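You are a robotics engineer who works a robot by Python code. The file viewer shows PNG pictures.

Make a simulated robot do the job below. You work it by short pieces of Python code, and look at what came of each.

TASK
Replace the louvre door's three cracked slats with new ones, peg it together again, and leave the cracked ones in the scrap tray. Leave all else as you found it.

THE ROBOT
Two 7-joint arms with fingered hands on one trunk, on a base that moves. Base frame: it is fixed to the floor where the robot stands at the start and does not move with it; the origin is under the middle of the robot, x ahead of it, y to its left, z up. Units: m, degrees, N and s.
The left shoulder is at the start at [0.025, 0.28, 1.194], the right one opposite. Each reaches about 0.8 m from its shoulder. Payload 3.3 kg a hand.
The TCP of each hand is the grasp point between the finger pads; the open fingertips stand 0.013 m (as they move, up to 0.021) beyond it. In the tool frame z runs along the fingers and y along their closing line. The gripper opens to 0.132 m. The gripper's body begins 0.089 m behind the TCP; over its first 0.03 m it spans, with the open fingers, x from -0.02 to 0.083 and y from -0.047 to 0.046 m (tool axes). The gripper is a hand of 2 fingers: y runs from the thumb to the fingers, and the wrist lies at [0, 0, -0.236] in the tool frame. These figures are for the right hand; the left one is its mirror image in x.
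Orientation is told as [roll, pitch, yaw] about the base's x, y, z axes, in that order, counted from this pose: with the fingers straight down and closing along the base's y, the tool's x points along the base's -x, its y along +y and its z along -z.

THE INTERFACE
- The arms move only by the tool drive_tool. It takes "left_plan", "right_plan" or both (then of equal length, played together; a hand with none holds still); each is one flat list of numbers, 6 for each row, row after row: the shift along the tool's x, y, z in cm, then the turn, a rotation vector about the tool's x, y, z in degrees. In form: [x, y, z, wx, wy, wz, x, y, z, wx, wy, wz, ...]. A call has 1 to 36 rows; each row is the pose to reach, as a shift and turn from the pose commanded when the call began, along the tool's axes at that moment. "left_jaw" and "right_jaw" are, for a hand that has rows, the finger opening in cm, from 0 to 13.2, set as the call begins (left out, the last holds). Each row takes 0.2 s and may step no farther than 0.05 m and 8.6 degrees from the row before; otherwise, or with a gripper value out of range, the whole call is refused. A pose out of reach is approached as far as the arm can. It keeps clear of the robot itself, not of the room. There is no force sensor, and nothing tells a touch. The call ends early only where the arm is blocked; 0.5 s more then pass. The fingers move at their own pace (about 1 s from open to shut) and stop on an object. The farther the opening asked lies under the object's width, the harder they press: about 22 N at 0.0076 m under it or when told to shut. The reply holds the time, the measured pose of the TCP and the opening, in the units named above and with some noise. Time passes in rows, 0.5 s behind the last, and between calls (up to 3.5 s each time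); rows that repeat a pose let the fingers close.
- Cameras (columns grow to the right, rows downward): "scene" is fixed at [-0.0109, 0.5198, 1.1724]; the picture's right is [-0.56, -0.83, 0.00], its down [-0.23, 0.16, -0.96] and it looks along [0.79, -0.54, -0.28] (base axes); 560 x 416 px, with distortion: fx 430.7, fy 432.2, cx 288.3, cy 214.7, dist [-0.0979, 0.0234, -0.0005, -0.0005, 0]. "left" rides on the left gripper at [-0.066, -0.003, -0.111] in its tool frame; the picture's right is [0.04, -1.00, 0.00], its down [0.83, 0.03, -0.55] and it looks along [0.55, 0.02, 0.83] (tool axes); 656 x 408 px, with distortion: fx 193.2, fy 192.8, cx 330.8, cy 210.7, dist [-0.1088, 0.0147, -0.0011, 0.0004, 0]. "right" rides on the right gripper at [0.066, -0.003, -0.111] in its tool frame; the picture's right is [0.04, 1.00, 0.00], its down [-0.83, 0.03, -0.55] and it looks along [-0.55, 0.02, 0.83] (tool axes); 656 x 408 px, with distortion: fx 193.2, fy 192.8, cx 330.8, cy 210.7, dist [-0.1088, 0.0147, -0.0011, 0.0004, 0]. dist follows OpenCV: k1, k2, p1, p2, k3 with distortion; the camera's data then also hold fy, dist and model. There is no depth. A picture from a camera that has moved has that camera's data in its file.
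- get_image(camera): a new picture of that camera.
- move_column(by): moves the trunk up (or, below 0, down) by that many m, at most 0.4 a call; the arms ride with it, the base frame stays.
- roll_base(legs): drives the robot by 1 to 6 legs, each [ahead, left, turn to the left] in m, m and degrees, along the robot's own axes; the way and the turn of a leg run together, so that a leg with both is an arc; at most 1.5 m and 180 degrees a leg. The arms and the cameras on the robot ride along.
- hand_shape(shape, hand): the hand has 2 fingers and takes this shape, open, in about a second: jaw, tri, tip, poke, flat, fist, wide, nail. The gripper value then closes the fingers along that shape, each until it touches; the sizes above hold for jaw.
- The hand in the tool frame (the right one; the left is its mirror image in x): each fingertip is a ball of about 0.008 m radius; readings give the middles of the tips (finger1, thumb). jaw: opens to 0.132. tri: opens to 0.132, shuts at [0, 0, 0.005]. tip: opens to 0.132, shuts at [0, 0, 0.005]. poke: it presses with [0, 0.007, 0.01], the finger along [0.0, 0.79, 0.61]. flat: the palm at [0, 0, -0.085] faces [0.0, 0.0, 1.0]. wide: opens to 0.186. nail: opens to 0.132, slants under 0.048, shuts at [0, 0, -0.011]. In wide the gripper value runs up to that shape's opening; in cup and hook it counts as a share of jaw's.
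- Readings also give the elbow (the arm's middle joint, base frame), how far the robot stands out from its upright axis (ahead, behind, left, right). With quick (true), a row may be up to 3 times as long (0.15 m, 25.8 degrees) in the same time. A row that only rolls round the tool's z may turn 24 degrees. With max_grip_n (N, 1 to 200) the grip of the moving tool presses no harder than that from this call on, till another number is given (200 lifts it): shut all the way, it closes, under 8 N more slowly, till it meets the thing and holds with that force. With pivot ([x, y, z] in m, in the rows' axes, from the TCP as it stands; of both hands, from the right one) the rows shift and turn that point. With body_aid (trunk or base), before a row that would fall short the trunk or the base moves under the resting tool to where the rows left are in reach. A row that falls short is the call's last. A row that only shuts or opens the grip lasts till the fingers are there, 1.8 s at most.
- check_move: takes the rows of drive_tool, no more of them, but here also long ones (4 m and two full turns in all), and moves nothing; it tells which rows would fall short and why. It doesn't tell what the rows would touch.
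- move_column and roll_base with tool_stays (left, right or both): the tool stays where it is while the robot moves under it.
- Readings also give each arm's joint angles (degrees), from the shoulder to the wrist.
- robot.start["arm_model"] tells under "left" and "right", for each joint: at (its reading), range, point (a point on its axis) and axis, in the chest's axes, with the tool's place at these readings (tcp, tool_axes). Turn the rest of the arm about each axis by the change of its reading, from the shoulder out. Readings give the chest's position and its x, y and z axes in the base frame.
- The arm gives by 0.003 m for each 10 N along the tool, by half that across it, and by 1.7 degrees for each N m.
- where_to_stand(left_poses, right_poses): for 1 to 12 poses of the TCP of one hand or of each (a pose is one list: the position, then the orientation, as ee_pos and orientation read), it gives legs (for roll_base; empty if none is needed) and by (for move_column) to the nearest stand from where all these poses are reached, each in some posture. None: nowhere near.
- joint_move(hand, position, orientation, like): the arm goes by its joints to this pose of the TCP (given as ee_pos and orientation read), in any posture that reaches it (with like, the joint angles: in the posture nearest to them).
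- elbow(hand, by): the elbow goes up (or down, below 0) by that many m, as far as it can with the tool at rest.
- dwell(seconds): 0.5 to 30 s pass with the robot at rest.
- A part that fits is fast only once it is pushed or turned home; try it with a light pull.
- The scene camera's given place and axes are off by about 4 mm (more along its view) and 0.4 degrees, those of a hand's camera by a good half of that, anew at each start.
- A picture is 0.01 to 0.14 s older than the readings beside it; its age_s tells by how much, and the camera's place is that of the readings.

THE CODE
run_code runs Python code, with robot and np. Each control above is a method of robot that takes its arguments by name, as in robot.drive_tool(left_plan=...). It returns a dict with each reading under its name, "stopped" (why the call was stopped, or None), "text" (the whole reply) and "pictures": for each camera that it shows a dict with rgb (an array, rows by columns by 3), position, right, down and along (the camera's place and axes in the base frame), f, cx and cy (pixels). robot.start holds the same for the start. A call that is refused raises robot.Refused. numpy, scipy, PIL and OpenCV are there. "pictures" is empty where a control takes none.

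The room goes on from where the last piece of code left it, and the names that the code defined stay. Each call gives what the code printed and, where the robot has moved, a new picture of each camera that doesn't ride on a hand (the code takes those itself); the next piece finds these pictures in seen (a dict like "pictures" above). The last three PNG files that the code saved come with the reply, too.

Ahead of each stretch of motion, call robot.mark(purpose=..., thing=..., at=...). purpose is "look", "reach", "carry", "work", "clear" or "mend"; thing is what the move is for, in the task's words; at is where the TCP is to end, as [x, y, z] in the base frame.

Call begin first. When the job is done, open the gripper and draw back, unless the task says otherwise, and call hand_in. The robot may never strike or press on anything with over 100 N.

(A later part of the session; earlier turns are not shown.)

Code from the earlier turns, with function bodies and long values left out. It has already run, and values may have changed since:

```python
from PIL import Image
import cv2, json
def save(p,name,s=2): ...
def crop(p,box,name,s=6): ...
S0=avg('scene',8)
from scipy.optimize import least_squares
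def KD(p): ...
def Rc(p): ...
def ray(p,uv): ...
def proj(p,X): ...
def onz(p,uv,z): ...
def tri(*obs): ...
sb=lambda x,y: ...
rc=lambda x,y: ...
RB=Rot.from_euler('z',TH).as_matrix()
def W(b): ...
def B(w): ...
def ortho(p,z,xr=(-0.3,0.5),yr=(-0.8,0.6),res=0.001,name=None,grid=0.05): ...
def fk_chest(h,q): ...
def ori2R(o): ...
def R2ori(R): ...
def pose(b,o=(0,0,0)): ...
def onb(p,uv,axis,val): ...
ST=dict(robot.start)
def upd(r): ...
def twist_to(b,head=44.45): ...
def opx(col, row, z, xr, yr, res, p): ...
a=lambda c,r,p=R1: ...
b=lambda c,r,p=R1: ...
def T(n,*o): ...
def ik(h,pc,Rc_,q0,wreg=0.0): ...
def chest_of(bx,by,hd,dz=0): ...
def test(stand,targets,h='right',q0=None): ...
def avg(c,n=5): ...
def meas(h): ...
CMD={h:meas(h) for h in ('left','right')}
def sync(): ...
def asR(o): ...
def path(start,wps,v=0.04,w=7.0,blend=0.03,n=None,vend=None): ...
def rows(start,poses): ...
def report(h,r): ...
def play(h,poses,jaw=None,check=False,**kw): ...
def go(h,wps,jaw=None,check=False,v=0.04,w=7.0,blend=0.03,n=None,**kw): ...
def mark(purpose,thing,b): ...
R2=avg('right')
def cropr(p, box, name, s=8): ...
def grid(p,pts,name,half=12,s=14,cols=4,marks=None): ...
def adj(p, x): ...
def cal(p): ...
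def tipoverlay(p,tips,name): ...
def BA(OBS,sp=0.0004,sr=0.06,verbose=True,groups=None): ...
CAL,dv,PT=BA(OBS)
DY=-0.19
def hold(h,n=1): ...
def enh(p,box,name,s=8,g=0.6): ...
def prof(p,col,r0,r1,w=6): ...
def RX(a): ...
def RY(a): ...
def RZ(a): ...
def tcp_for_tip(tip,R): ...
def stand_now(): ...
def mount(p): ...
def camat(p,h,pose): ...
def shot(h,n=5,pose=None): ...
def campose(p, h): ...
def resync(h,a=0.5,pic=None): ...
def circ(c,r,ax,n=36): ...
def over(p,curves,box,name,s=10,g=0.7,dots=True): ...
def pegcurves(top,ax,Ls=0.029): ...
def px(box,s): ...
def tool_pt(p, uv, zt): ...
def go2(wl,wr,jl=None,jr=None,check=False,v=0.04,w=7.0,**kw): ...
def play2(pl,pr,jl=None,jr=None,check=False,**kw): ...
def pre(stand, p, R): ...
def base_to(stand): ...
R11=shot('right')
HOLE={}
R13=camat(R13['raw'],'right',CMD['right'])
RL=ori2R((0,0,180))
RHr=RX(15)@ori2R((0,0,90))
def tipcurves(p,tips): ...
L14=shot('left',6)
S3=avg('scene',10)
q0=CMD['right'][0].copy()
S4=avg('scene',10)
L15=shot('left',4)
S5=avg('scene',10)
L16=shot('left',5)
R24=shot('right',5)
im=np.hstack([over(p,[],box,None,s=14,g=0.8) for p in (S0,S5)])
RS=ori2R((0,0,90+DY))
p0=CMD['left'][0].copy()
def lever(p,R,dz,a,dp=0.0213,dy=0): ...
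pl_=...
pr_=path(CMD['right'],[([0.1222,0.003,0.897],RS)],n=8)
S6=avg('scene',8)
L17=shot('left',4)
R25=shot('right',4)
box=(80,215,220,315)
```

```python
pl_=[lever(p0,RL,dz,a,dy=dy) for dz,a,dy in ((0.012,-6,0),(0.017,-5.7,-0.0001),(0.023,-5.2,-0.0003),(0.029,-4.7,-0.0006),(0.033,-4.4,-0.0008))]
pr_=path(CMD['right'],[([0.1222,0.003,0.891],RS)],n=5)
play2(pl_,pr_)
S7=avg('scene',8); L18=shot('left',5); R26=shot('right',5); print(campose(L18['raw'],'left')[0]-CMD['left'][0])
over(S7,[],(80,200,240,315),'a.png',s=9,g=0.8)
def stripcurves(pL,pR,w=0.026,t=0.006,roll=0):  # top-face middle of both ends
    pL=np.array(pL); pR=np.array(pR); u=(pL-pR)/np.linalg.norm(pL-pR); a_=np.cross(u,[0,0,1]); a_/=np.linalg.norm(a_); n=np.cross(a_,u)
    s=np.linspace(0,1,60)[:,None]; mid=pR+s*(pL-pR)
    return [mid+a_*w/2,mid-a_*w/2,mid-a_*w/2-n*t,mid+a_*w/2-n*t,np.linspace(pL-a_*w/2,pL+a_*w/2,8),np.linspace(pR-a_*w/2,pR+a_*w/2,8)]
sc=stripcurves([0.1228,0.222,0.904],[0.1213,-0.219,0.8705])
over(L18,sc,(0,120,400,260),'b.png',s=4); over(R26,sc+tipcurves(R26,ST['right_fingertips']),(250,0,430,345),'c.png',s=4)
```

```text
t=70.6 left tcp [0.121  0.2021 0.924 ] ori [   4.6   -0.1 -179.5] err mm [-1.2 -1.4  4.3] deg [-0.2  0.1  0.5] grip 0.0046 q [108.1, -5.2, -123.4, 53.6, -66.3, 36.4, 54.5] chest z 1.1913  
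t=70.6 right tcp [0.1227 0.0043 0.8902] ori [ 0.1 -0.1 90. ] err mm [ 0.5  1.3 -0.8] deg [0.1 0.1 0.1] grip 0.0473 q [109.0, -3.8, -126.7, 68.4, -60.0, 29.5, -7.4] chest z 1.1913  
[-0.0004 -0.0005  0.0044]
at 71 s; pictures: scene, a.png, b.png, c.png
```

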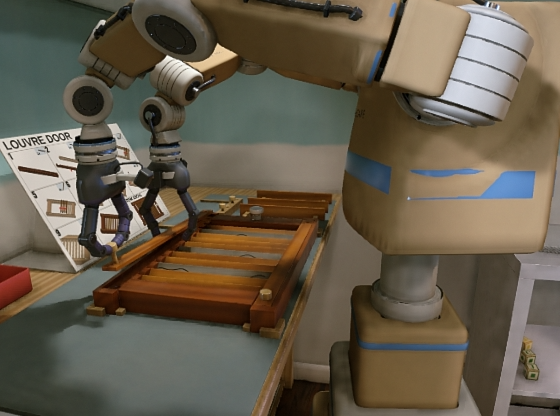

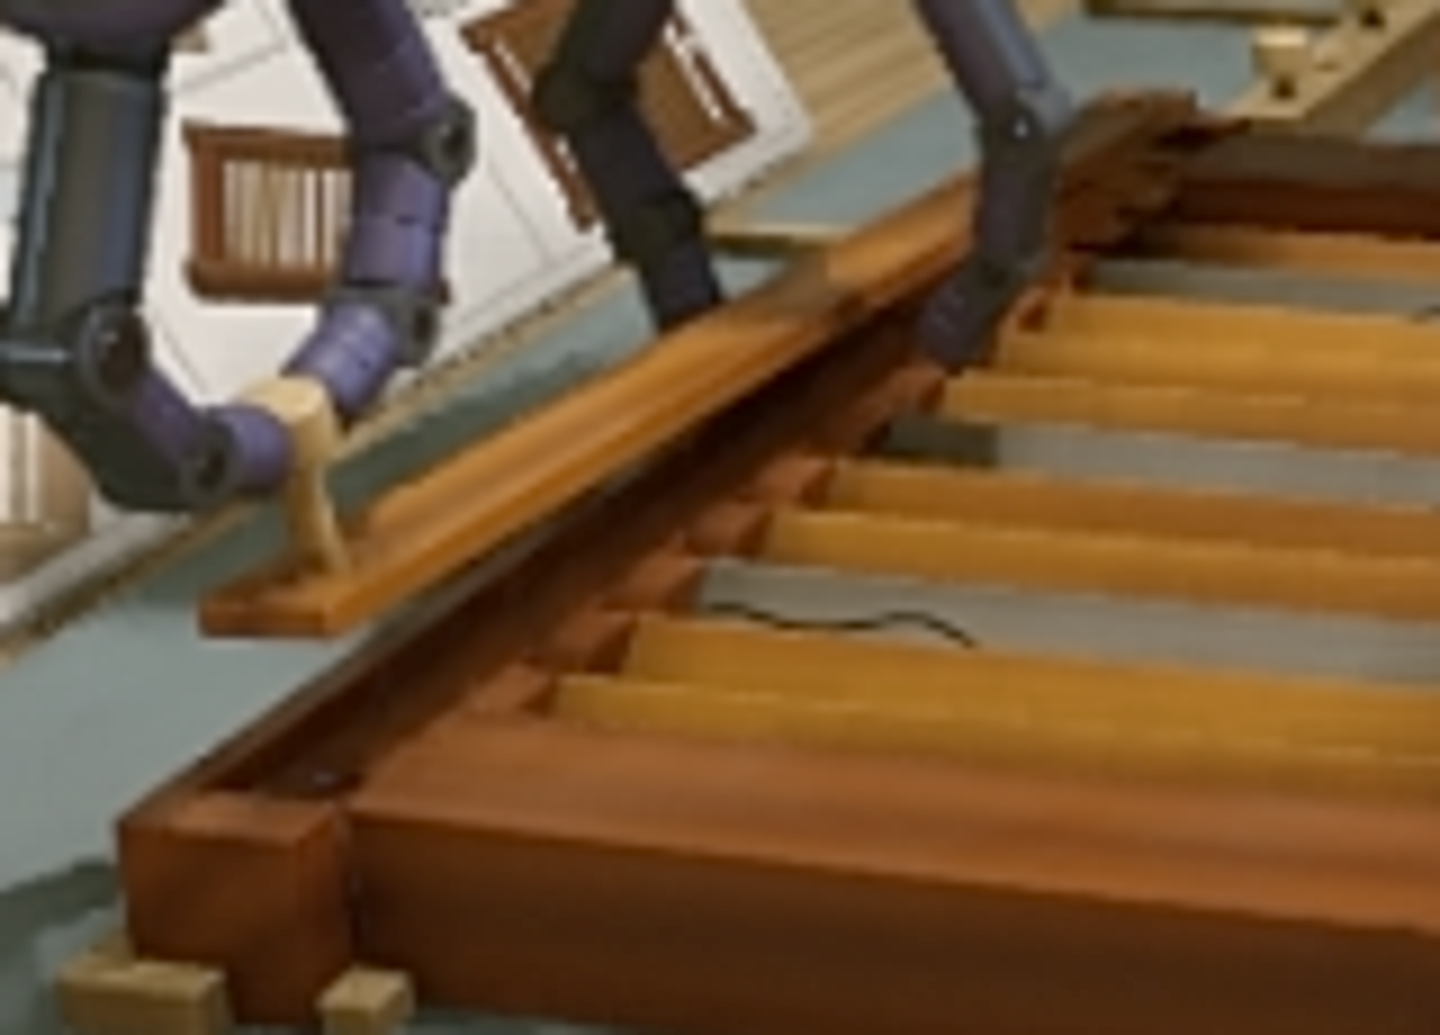

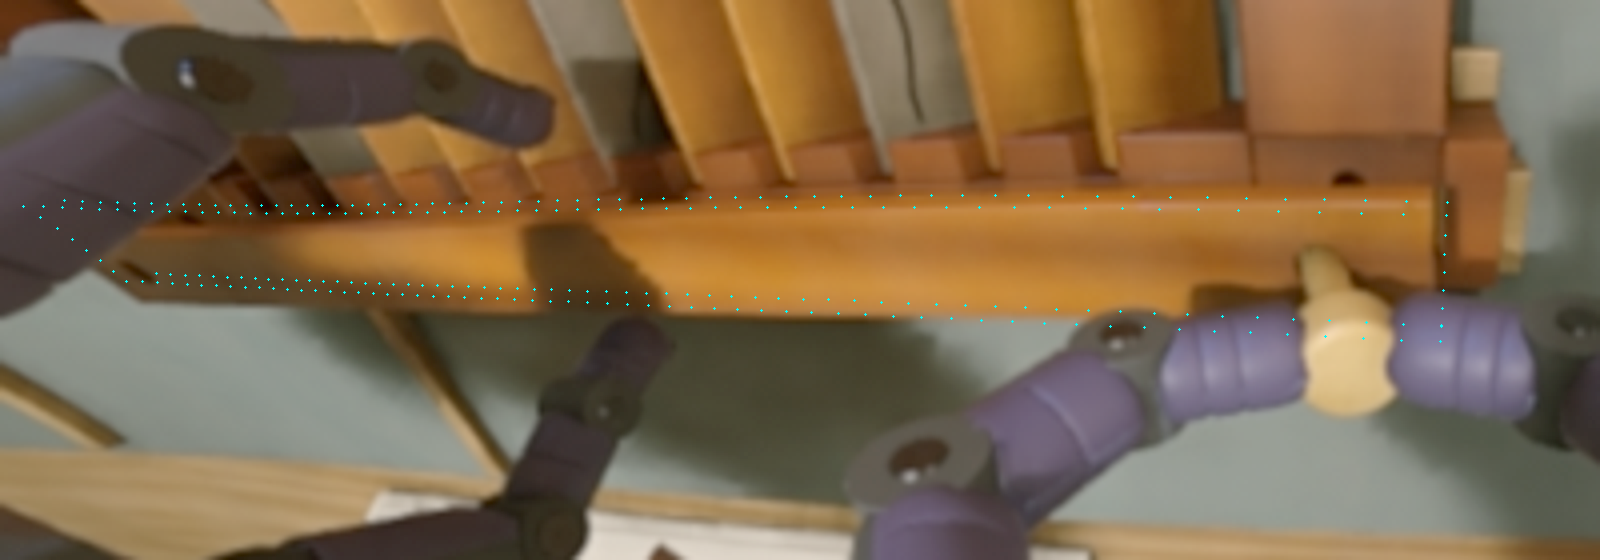

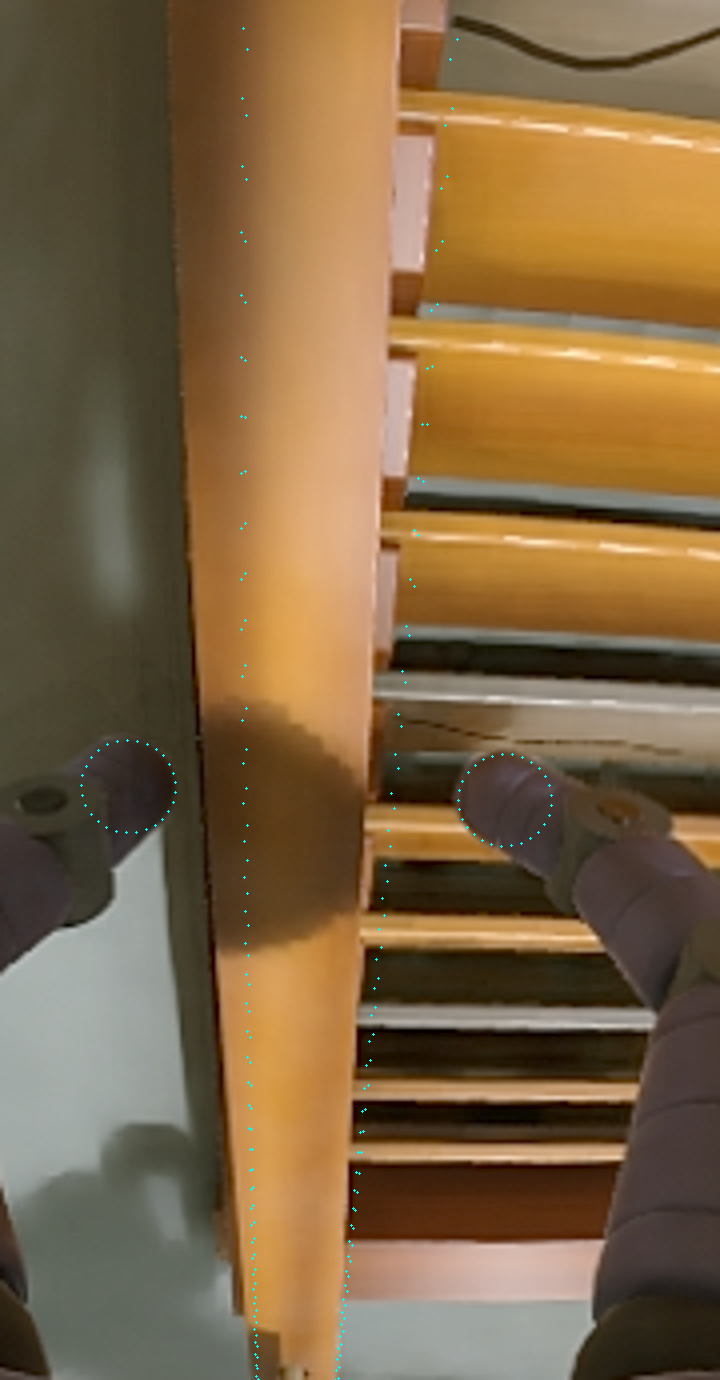

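```python
CMD['left']=(CMD['left'][0]+[-0.0004,-0.0005,0.0042],RZ(0.4)@CMD['left'][1])
CMD['right']=(CMD['right'][0]+[0,0.0003,-0.0005],CMD['right'][1])
sobs=[(PT['pNL'],sb(1113,668)),(PT['pFL'],sb(220,578)),(PT['pNR'],sb(1366,224)),(PT['pFR'],sb(770,189)),(PT['sNLo'],sb(1165,790)),(PT['sFLo'],sb(79,668)),(HOLE['h4'],sb(944,116))]
s=least_squares(lambda x:np.r_[np.concatenate([(proj(adj(S0,x),W(X))[0]-uv)/0.3 for X,uv in sobs]),x[:3]/0.004,x[3:]/0.007],np.zeros(6),x_scale=1e-3)
SCAL=s.x; print(SCAL,np.round(s.fun[:14]*.3,2))
def sshot(n=8): return adj(avg('scene',n),SCAL)
def strip_frame(x):  # middle of top face, yaw, pitch (about bx), roll (about by)
    return np.array(x[:3]),RZ(x[3])@RX(x[4])@RY(x[5])
def line_res(p,uv,a_,d_):
    o,d=ray(p,uv); o=B(o); d=RB.T@d; n=np.cross(d,d_); n/=np.linalg.norm(n)
    t=np.linalg.lstsq(np.c_[d,-d_],a_-o,rcond=None)[0][0]
    return (a_-o)@n/t*p['f']
def edge_pts(p,X,half=4,sign=0):
    g=cv2.GaussianBlur(p['rgb'].astype(np.float32),(0,0),0.5); uv=proj(p,np.array([W(x) for x in X])); out=[]
    from scipy.ndimage import map_coordinates as mc
    for i in range(1,len(uv)-1):
        t=uv[i+1]-uv[i-1]; t/=np.linalg.norm(t); n=np.array([-t[1],t[0]]); ss=np.arange(-half,half+.01,.25)
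        if not(half+3<uv[i][0]<p['rgb'].shape[1]-half-3 and half+3<uv[i][1]<p['rgb'].shape[0]-half-3): continue
        pr=np.mean([[mc(g[:,:,c],[(uv[i][1]+ss*n[1]+k*t[1]),(uv[i][0]+ss*n[0]+k*t[0])],order=1) for c in range(3)] for k in (-2,-1,0,1,2)],0)
        d=pr[:,4:]-pr[:,:-4]; m=np.linalg.norm(d,axis=0) if sign==0 else sign*d.sum(0)
        j=np.argmax(m)
        if m[j]>6 and 0<j<len(m)-1:
            w_=np.clip(m[max(0,j-3):j+4]-0.5*m[j],0,None); sj=(ss[2:-2][max(0,j-3):j+4]@w_)/w_.sum(); out.append(uv[i]+sj*n)
    return out
SW,STK,SL=0.026,0.006,0.440
def fit_strip(x0,lines,pts,prior=(0.01,0.01,0.01,3,3,3)):
    def f(x):
        c,R=strip_frame(x); r=[]
        for p,side,dz,uvs in lines:
            a_=c+R@[side*SW/2,0,dz]; r+=[line_res(p,uv,a_,R[:,1])/0.4 for uv in uvs]
        for p,loc,uv in pts: r+=list((proj(p,W(c+R@np.array(loc)))[0]-uv)/0.4)
        return np.r_[r,(x-x0)/np.array(prior)]
    s=least_squares(f,np.array(x0,float),x_scale=[1e-3]*3+[.3]*3,loss='soft_l1'); print('fit',s.x,'rms',np.sqrt(np.mean(s.fun[:-6]**2))*.4,'sd',np.sqrt(np.diag(np.linalg.inv(s.jac.T@s.jac)))); return s.x
def scurves(x):
    c,R=strip_frame(x); ys=np.linspace(-SL/2,SL/2,60)
    return [np.array([c+R@[sx*SW/2,y,dz] for y in ys]) for sx,dz in ((1,0),(-1,0),(-1,-STK))]+[np.array([c+R@[xx,sy*SL/2,0] for xx in np.linspace(-SW/2,SW/2,7)]) for sy in (1,-1)]
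S8=sshot(); L19=shot('left',5); R27=shot('right',5)
e=px((250,0),4); es=px((80,200),9)
lines=[(R27,1,0,[e(170,30),e(180,400),e(203,760),e(232,1150)]),(R27,-1,0,[e(398,30),e(388,400),e(368,760),e(350,1150)])]
pts=[(S8,[SW/2,SL/2,0],es(198,607)),(S8,[-SW/2,SL/2,0],es(327,612)),(S8,[SW/2,-SL/2,0],es(1110,90)),(S8,[-SW/2,-SL/2,0],es(1192,92))]
xs=fit_strip([0.126,0.001,0.893,0,3,0],lines,pts)
over(S8,scurves(xs),(80,200,240,315),'a.png',s=9,g=0.8); over(L19,scurves(xs),(0,120,400,260),'b.png',s=4); over(R27,scurves(xs),(250,0,430,345),'c.png',s=4)
```

```text
[ 0.0018  0.0008 -0.     -0.0006  0.0014 -0.0025] [-0.09  0.32  0.56  0.24 -0.1   0.02  0.28 -0.08  0.08 -0.34 -0.56 -0.13 -0.14 -0.03]
fit [0.1275 0.0002 0.8926 1.124  3.3192 1.3247] rms 0.38388985552876814 sd [0.0002 0.0009 0.0005 0.0989 0.1305 1.7515]
at 71 s; pictures: a.png, b.png, c.png
```

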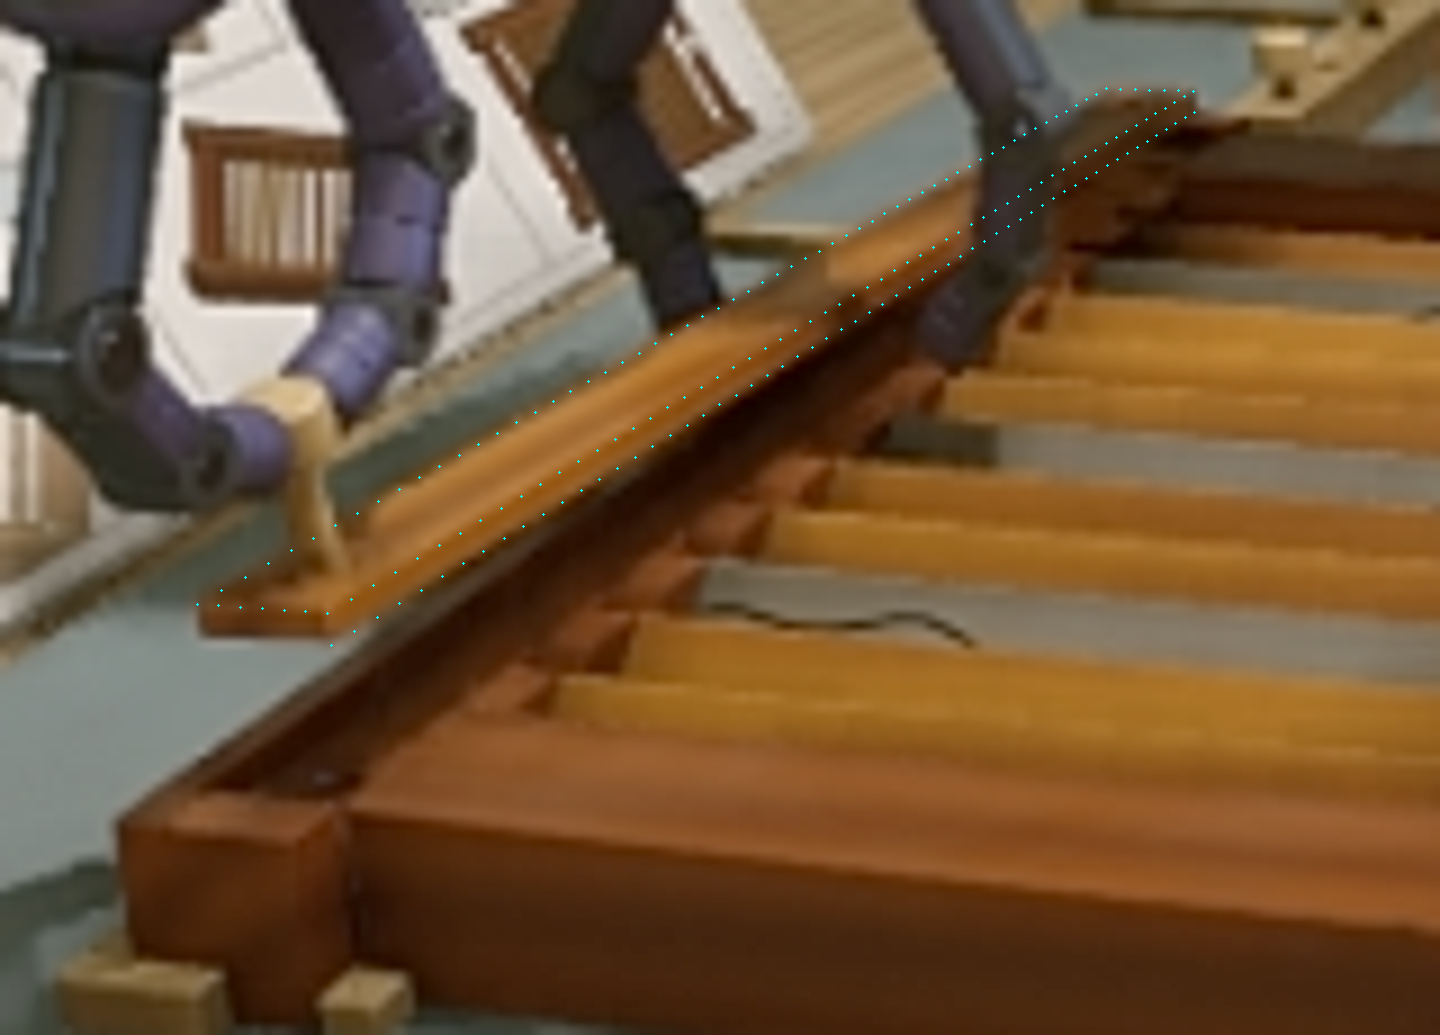

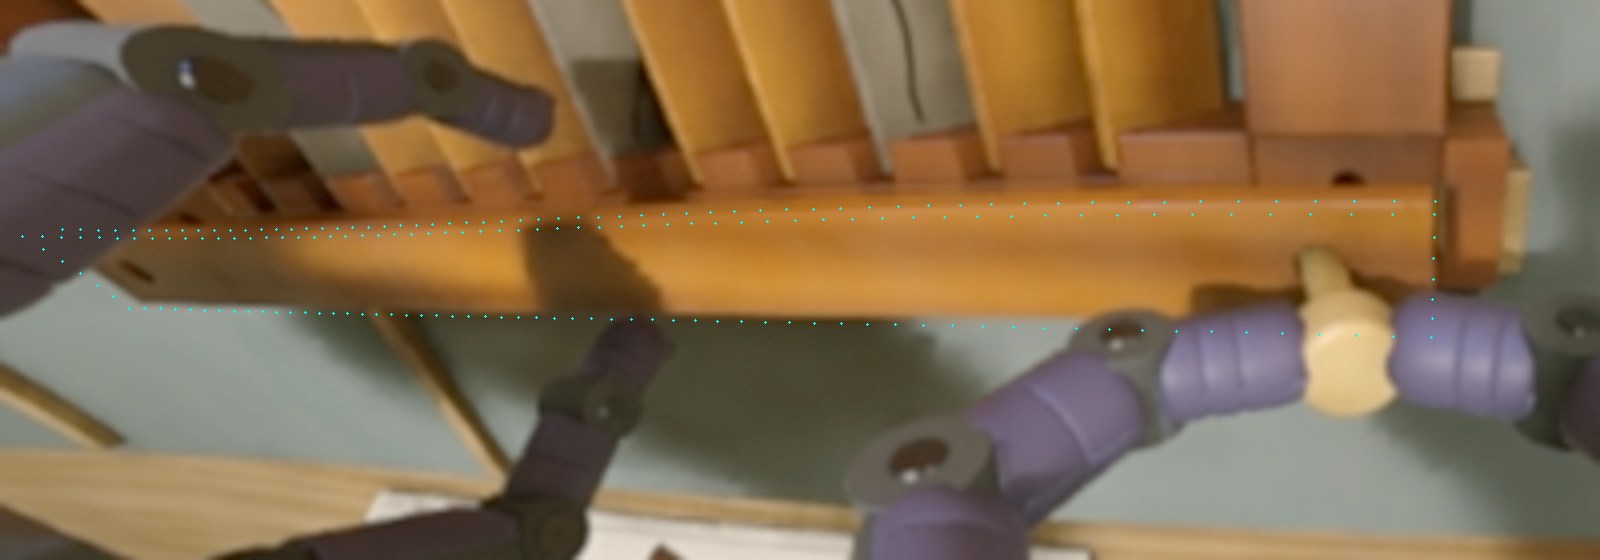

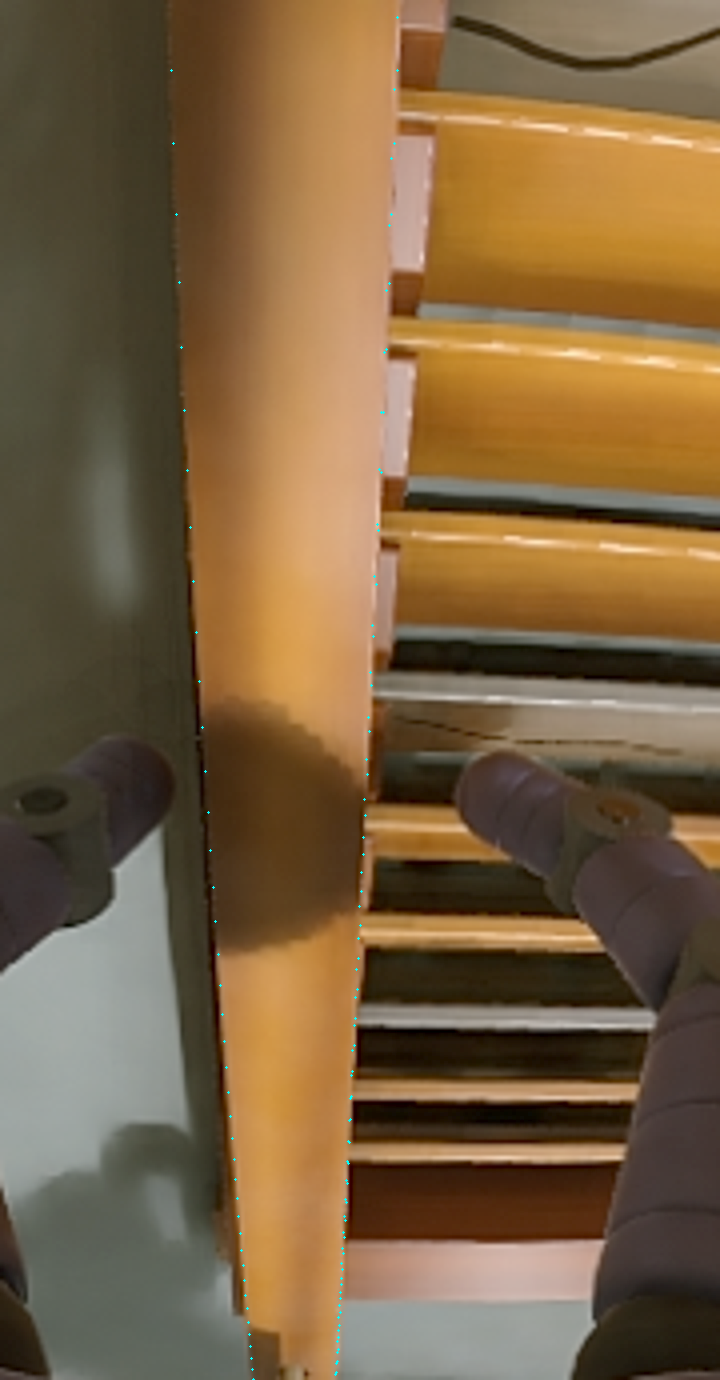

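```python
c,R=strip_frame(xs); RG=RZ(xs[3])@RX(xs[4])@ori2R((0,0,90))
gp=c+R@[0,0.0,-0.0032]-RG[:,2]*0.0043
mark('reach','far strip',gp)
play('right',path(CMD['right'],[(gp,RG)],n=3),jaw=3.8)
play('right',hold('right',1),jaw=0,max_grip_n=12); print(ST['right_fingertips'])
S9=sshot(); R28=shot('right',4); L20=shot('left',4)
over(S9,scurves(xs),(80,200,240,315),'a.png',s=9,g=0.8); over(L20,[],(60,120,260,260),'b.png',s=7); over(R28,scurves(xs),(260,140,400,260),'c.png',s=8)
```

```text
t=71.8 right tcp [0.1264 0.     0.8937] ori [-0.  -3.3 90.7] err mm [-1.1 -0.1  0. ] deg [-0.  -0.  -0.4] grip 0.0374 q [109.3, 0.4, -125.4, 71.0, -57.8, 28.3, -8.8] chest z 1.1913  
t=72.9 right tcp [0.1263 0.0001 0.8937] ori [-0.  -3.3 90.7] err mm [-1.1 -0.   0. ] deg [-0.  -0.  -0.4] grip 0.0234 q [109.3, 0.3, -125.4, 71.0, -57.8, 28.3, -8.9] chest z 1.1912  
[[0.0002, 0.0198, 0.0049], [-0.0004, -0.0193, 0.0032]]
at 73 s; pictures: scene, a.png, b.png, c.png
```

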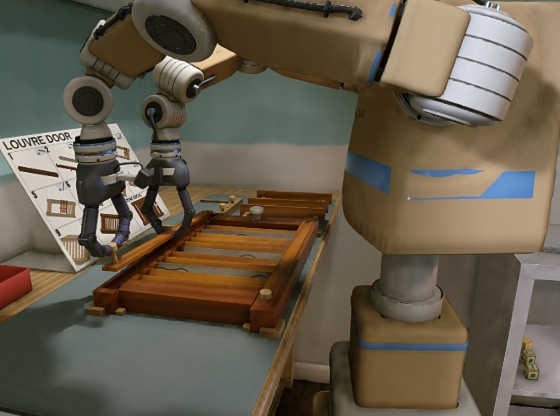

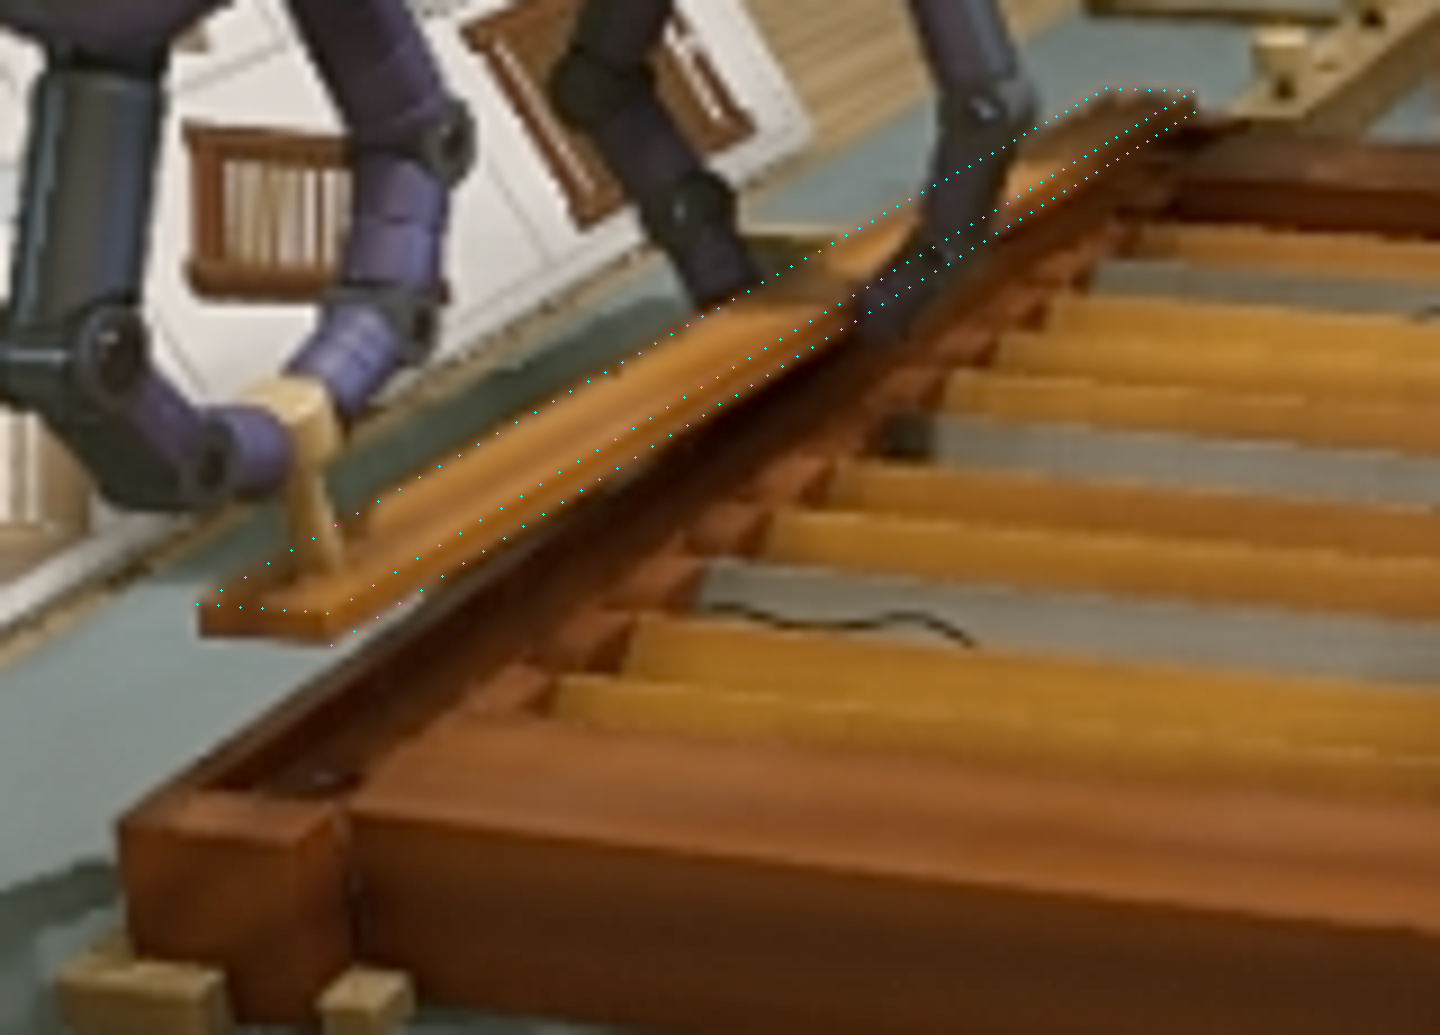

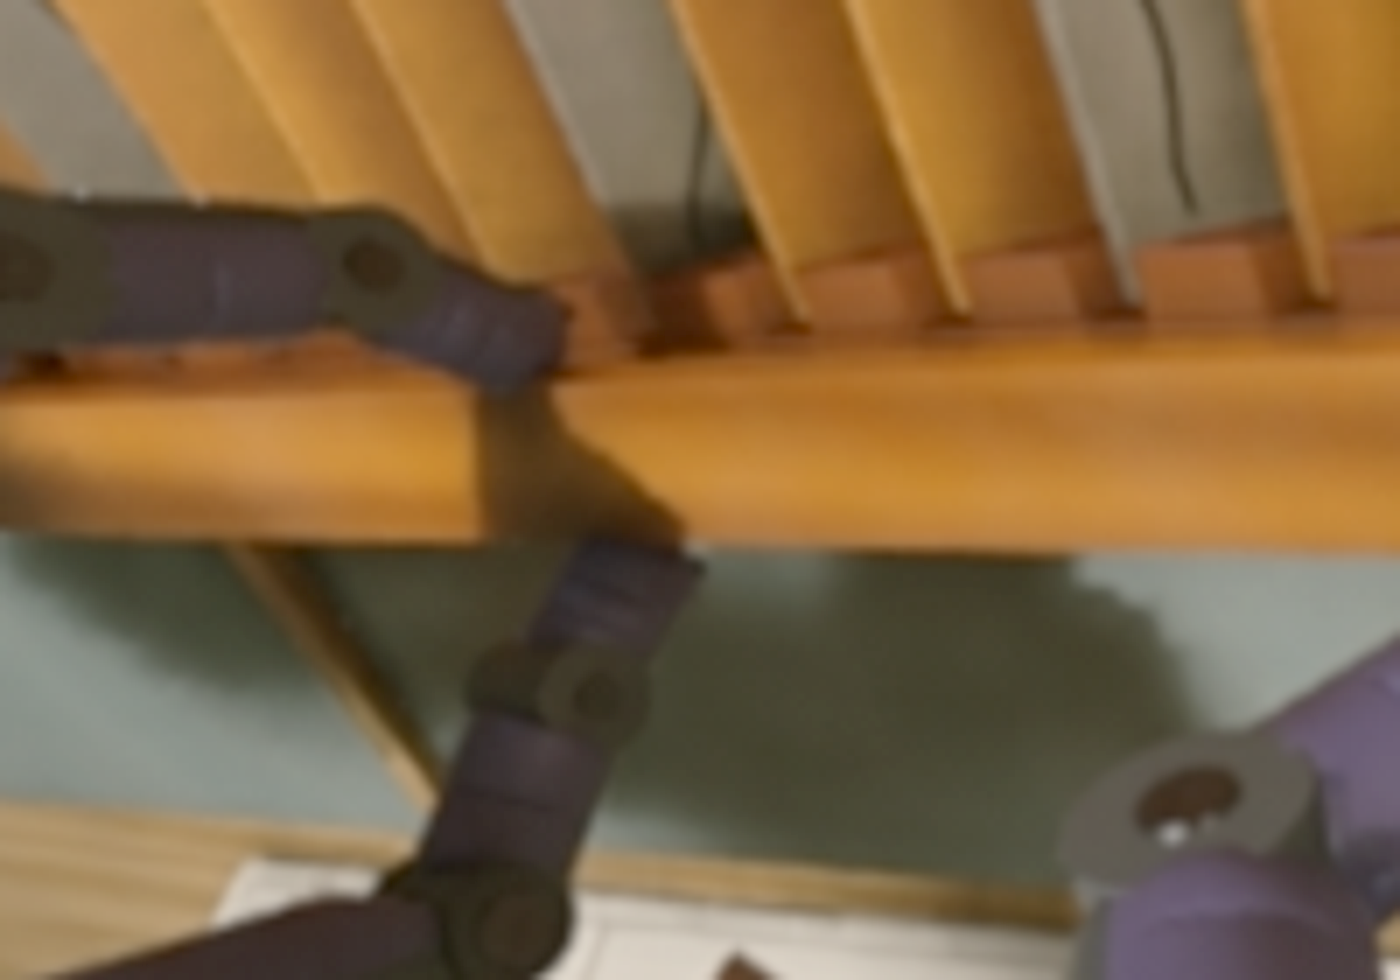

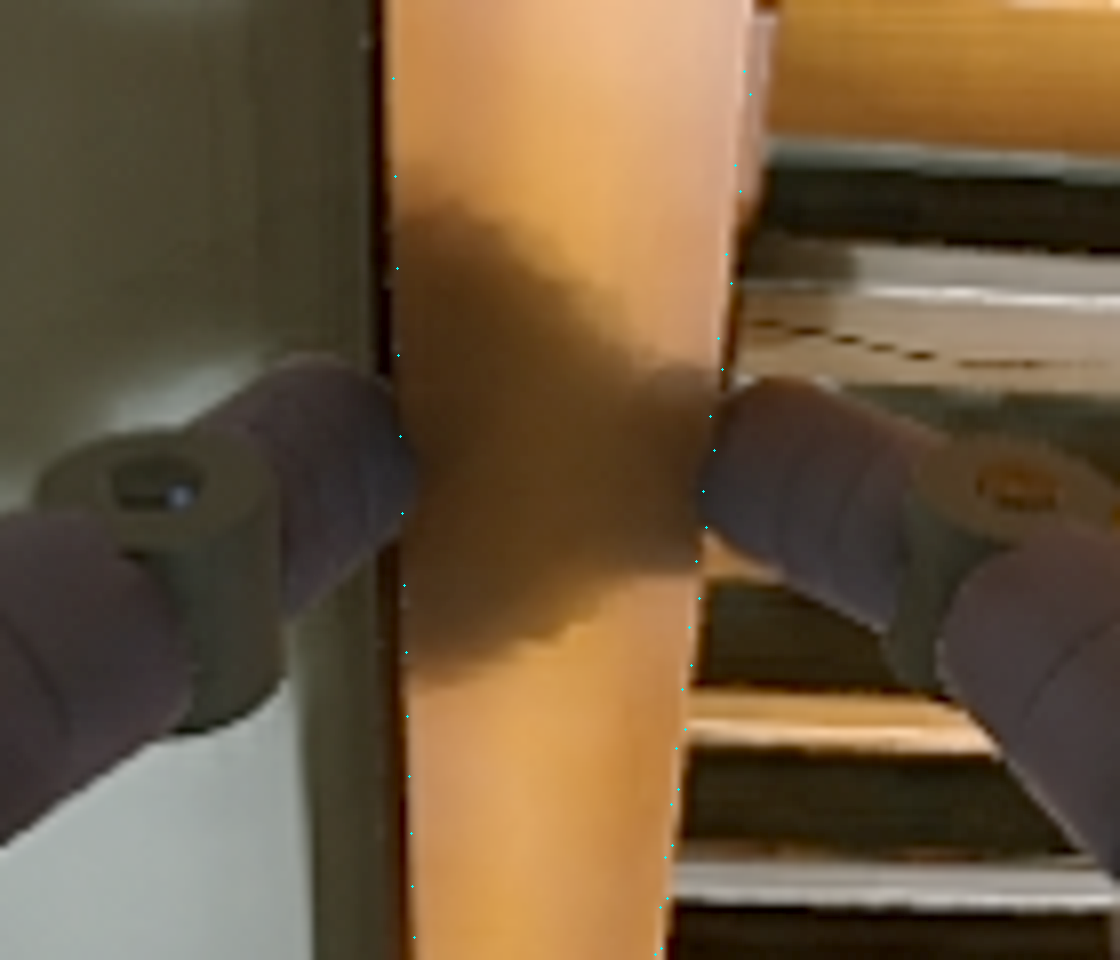

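```python
piv=c+R@[0,0.2005,-0.003]; piv=np.array([CMD['left'][0][0],piv[1]-0.0003,piv[2]-0.0003])
pL,RLc=CMD['left']; print(piv,pL)
def about(piv,p,Rm,Q,d=(0,0,0)): return (piv+Q@(p-piv)+np.array(d),Q@Rm)
ps=[about(piv,pL,RLc,RX(a),(0,-0.04*dz,dz)) for a,dz in ((2.5,0),(6,0),(9,0.0005),(11,0.002),(11,0.006),(11,0.012),(11,0.019))]
mark('work','peg (far left)',ps[-1][0])
play('left',ps)
S10=sshot(); R29=shot('right',4); L21=shot('left',5); print(ST['right_grip_width'],campose(L21['raw'],'left')[0]-CMD['left'][0])
over(S10,scurves(xs),(80,200,240,315),'a.png',s=9,g=0.8); over(L21,[],(270,130,410,240),'b.png',s=8); over(R29,scurves(xs),(250,0,430,345),'c.png',s=3)
```

```text
[0.1218 0.2002 0.9009] [0.1218 0.203  0.9239]
t=74.0 left tcp [0.1239 0.1998 0.9254] ori [  -4.3    0.  -179.6] err mm [  2.1   2.1 -17.7] deg [-2.3  0.1 -0. ] grip 0.0042 q [108.2, -16.9, -133.5, 43.7, -69.7, 42.6, 53.7] chest z 1.1918  
0.0231 [ 0.0012  0.0022 -0.0197]
at 74 s; pictures: scene, a.png, b.png, c.png
```

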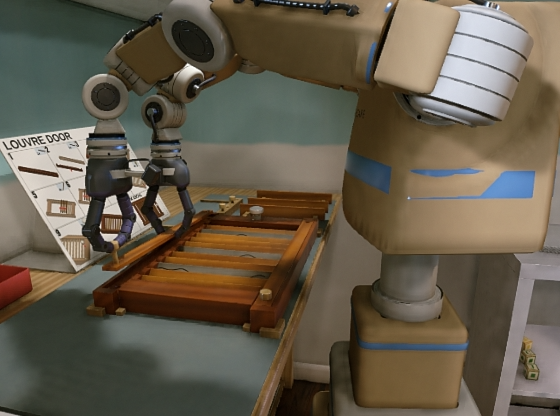

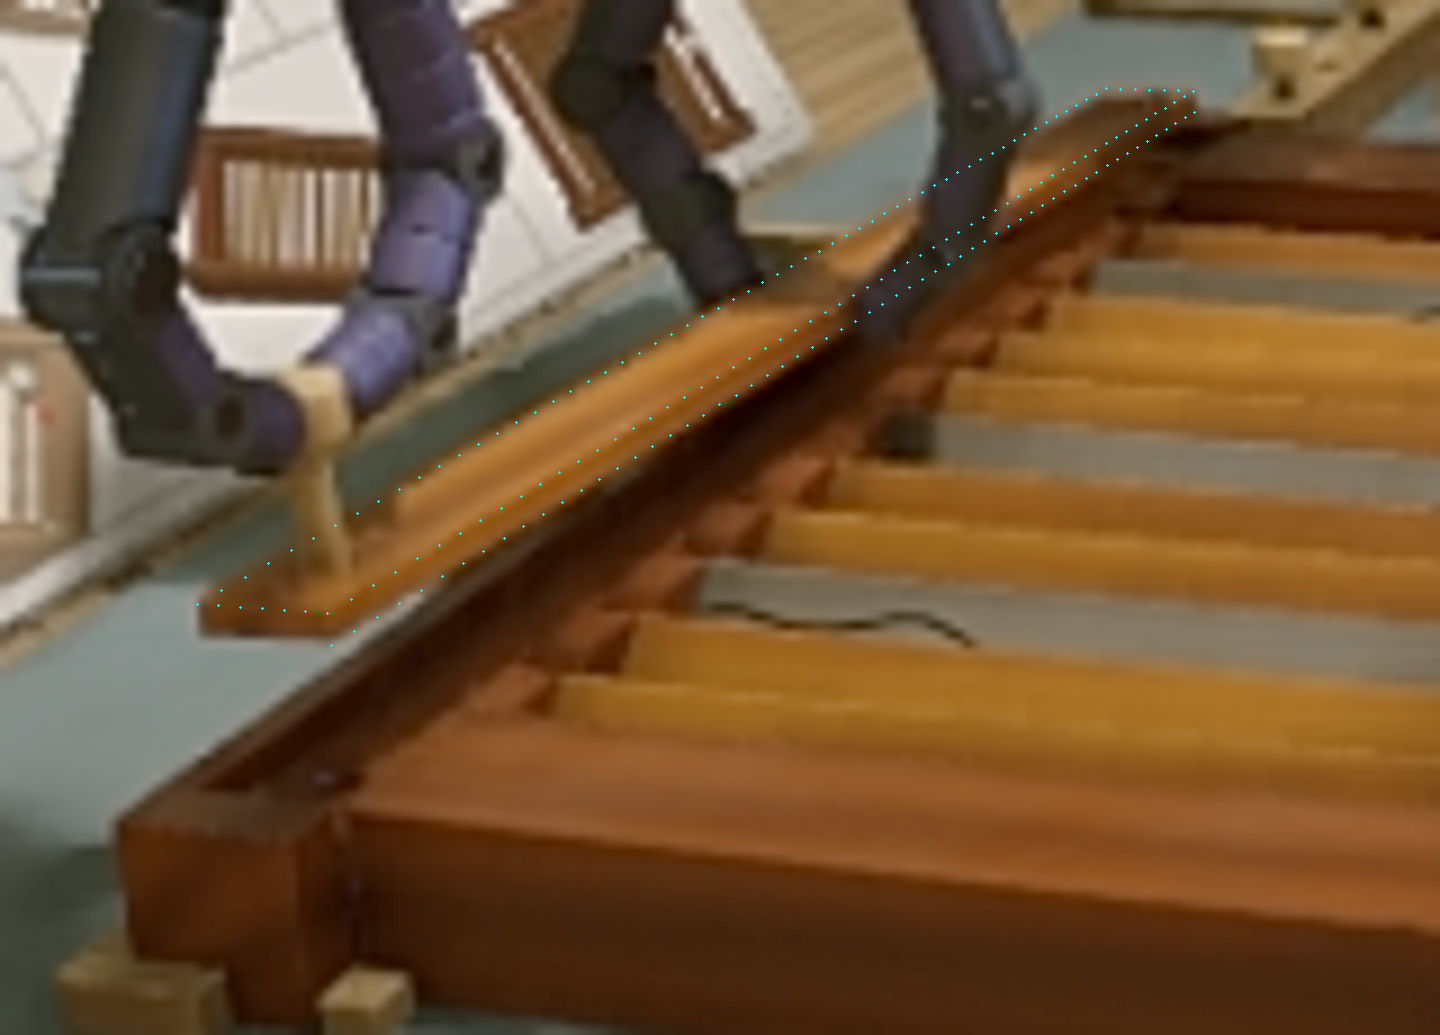

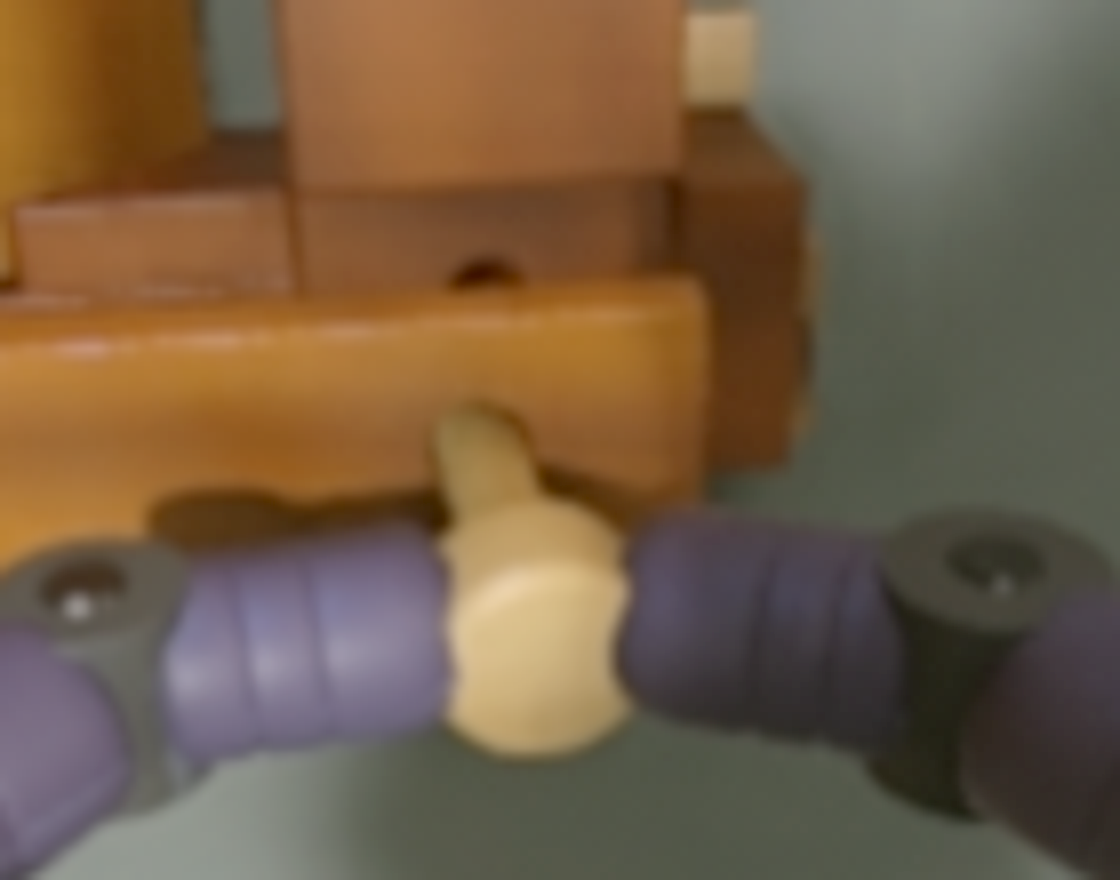

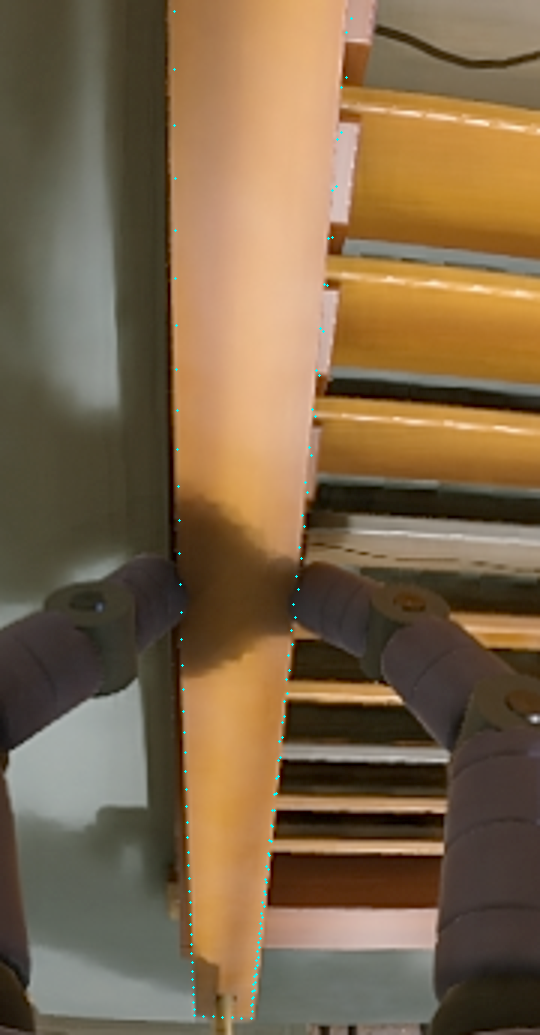

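```python
print(ST['text']); print(ST['stopped'])
```

```text
clock: 74.0
left_ee_pos: [0.6732, 0.391, 0.9254]
left_orientation: [-4.3, 0.0, -135.2]
left_grip_width: 0.0042
left_shape: nail
left_fingertips: [[0.0004, 0.0102, -0.0109], [-0.0002, -0.0137, -0.0097]]
left_joint angles: [108.2, -16.9, -133.5, 43.7, -69.7, 42.6, 53.7]
left_elbow: [0.4843, 0.2824, 1.2546]
left hand out of reach, approached as far as the arm can: row 5 (row 5: the arm would meet the robot's body; short by 0.006 m and 2.0 degrees)
right_ee_pos: [0.8152, 0.2498, 0.8935]
right_orientation: [0.0, -3.3, 135.2]
right_grip_width: 0.0231
right_shape: jaw
right_fingertips: [[-0.0011, 0.0183, 0.0056], [-0.0004, -0.0193, 0.0032]]
right_joint angles: [109.3, 0.3, -125.5, 70.9, -57.8, 28.3, -8.9]
right_elbow: [0.8388, 0.0313, 1.2635]
left joints allow a turn about the tool's z of: [50.0, 0.0]
trunk travel left (down, up): [-0.475, 0.286]
robot x, y, heading: [0.4438, -0.0538, 52.6]
stands out: [0.538, 0.298, 0.344, 0.345]
chest position: [0.4553, -0.0475, 1.1918]
chest axes: [[0.6073, 0.7938, -0.031], [-0.7942, 0.6076, 0.0005], [0.0192, 0.0243, 0.9995]]
None
at 74 s; pictures: none, as the robot has not moved
```

```python
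enh(R13,(310,185,350,265),'a.png',12,0.8); enh(R13,(100,180,165,255),'b.png',12,0.8); enh(R11,(450,190,510,270),'c.png',12,0.8)
for n,uv in (('dist',(807,407)),('mid',(882,480))):
    c2=camat(R2,'right',R2['tcp']); P_,R_=c2['tcp']; o,d=ray(c2,np.array(uv)/2-.5); o=R_.T@(B(o)-P_); d=R_.T@RB.T@d; print(n,o+d*(0.0095-o[0])/d[0])
```

```text
dist [ 0.0095  0.0431 -0.0158]
mid [ 0.0095  0.0512 -0.0475]
at 74 s; pictures: a.png, b.png, c.png
```

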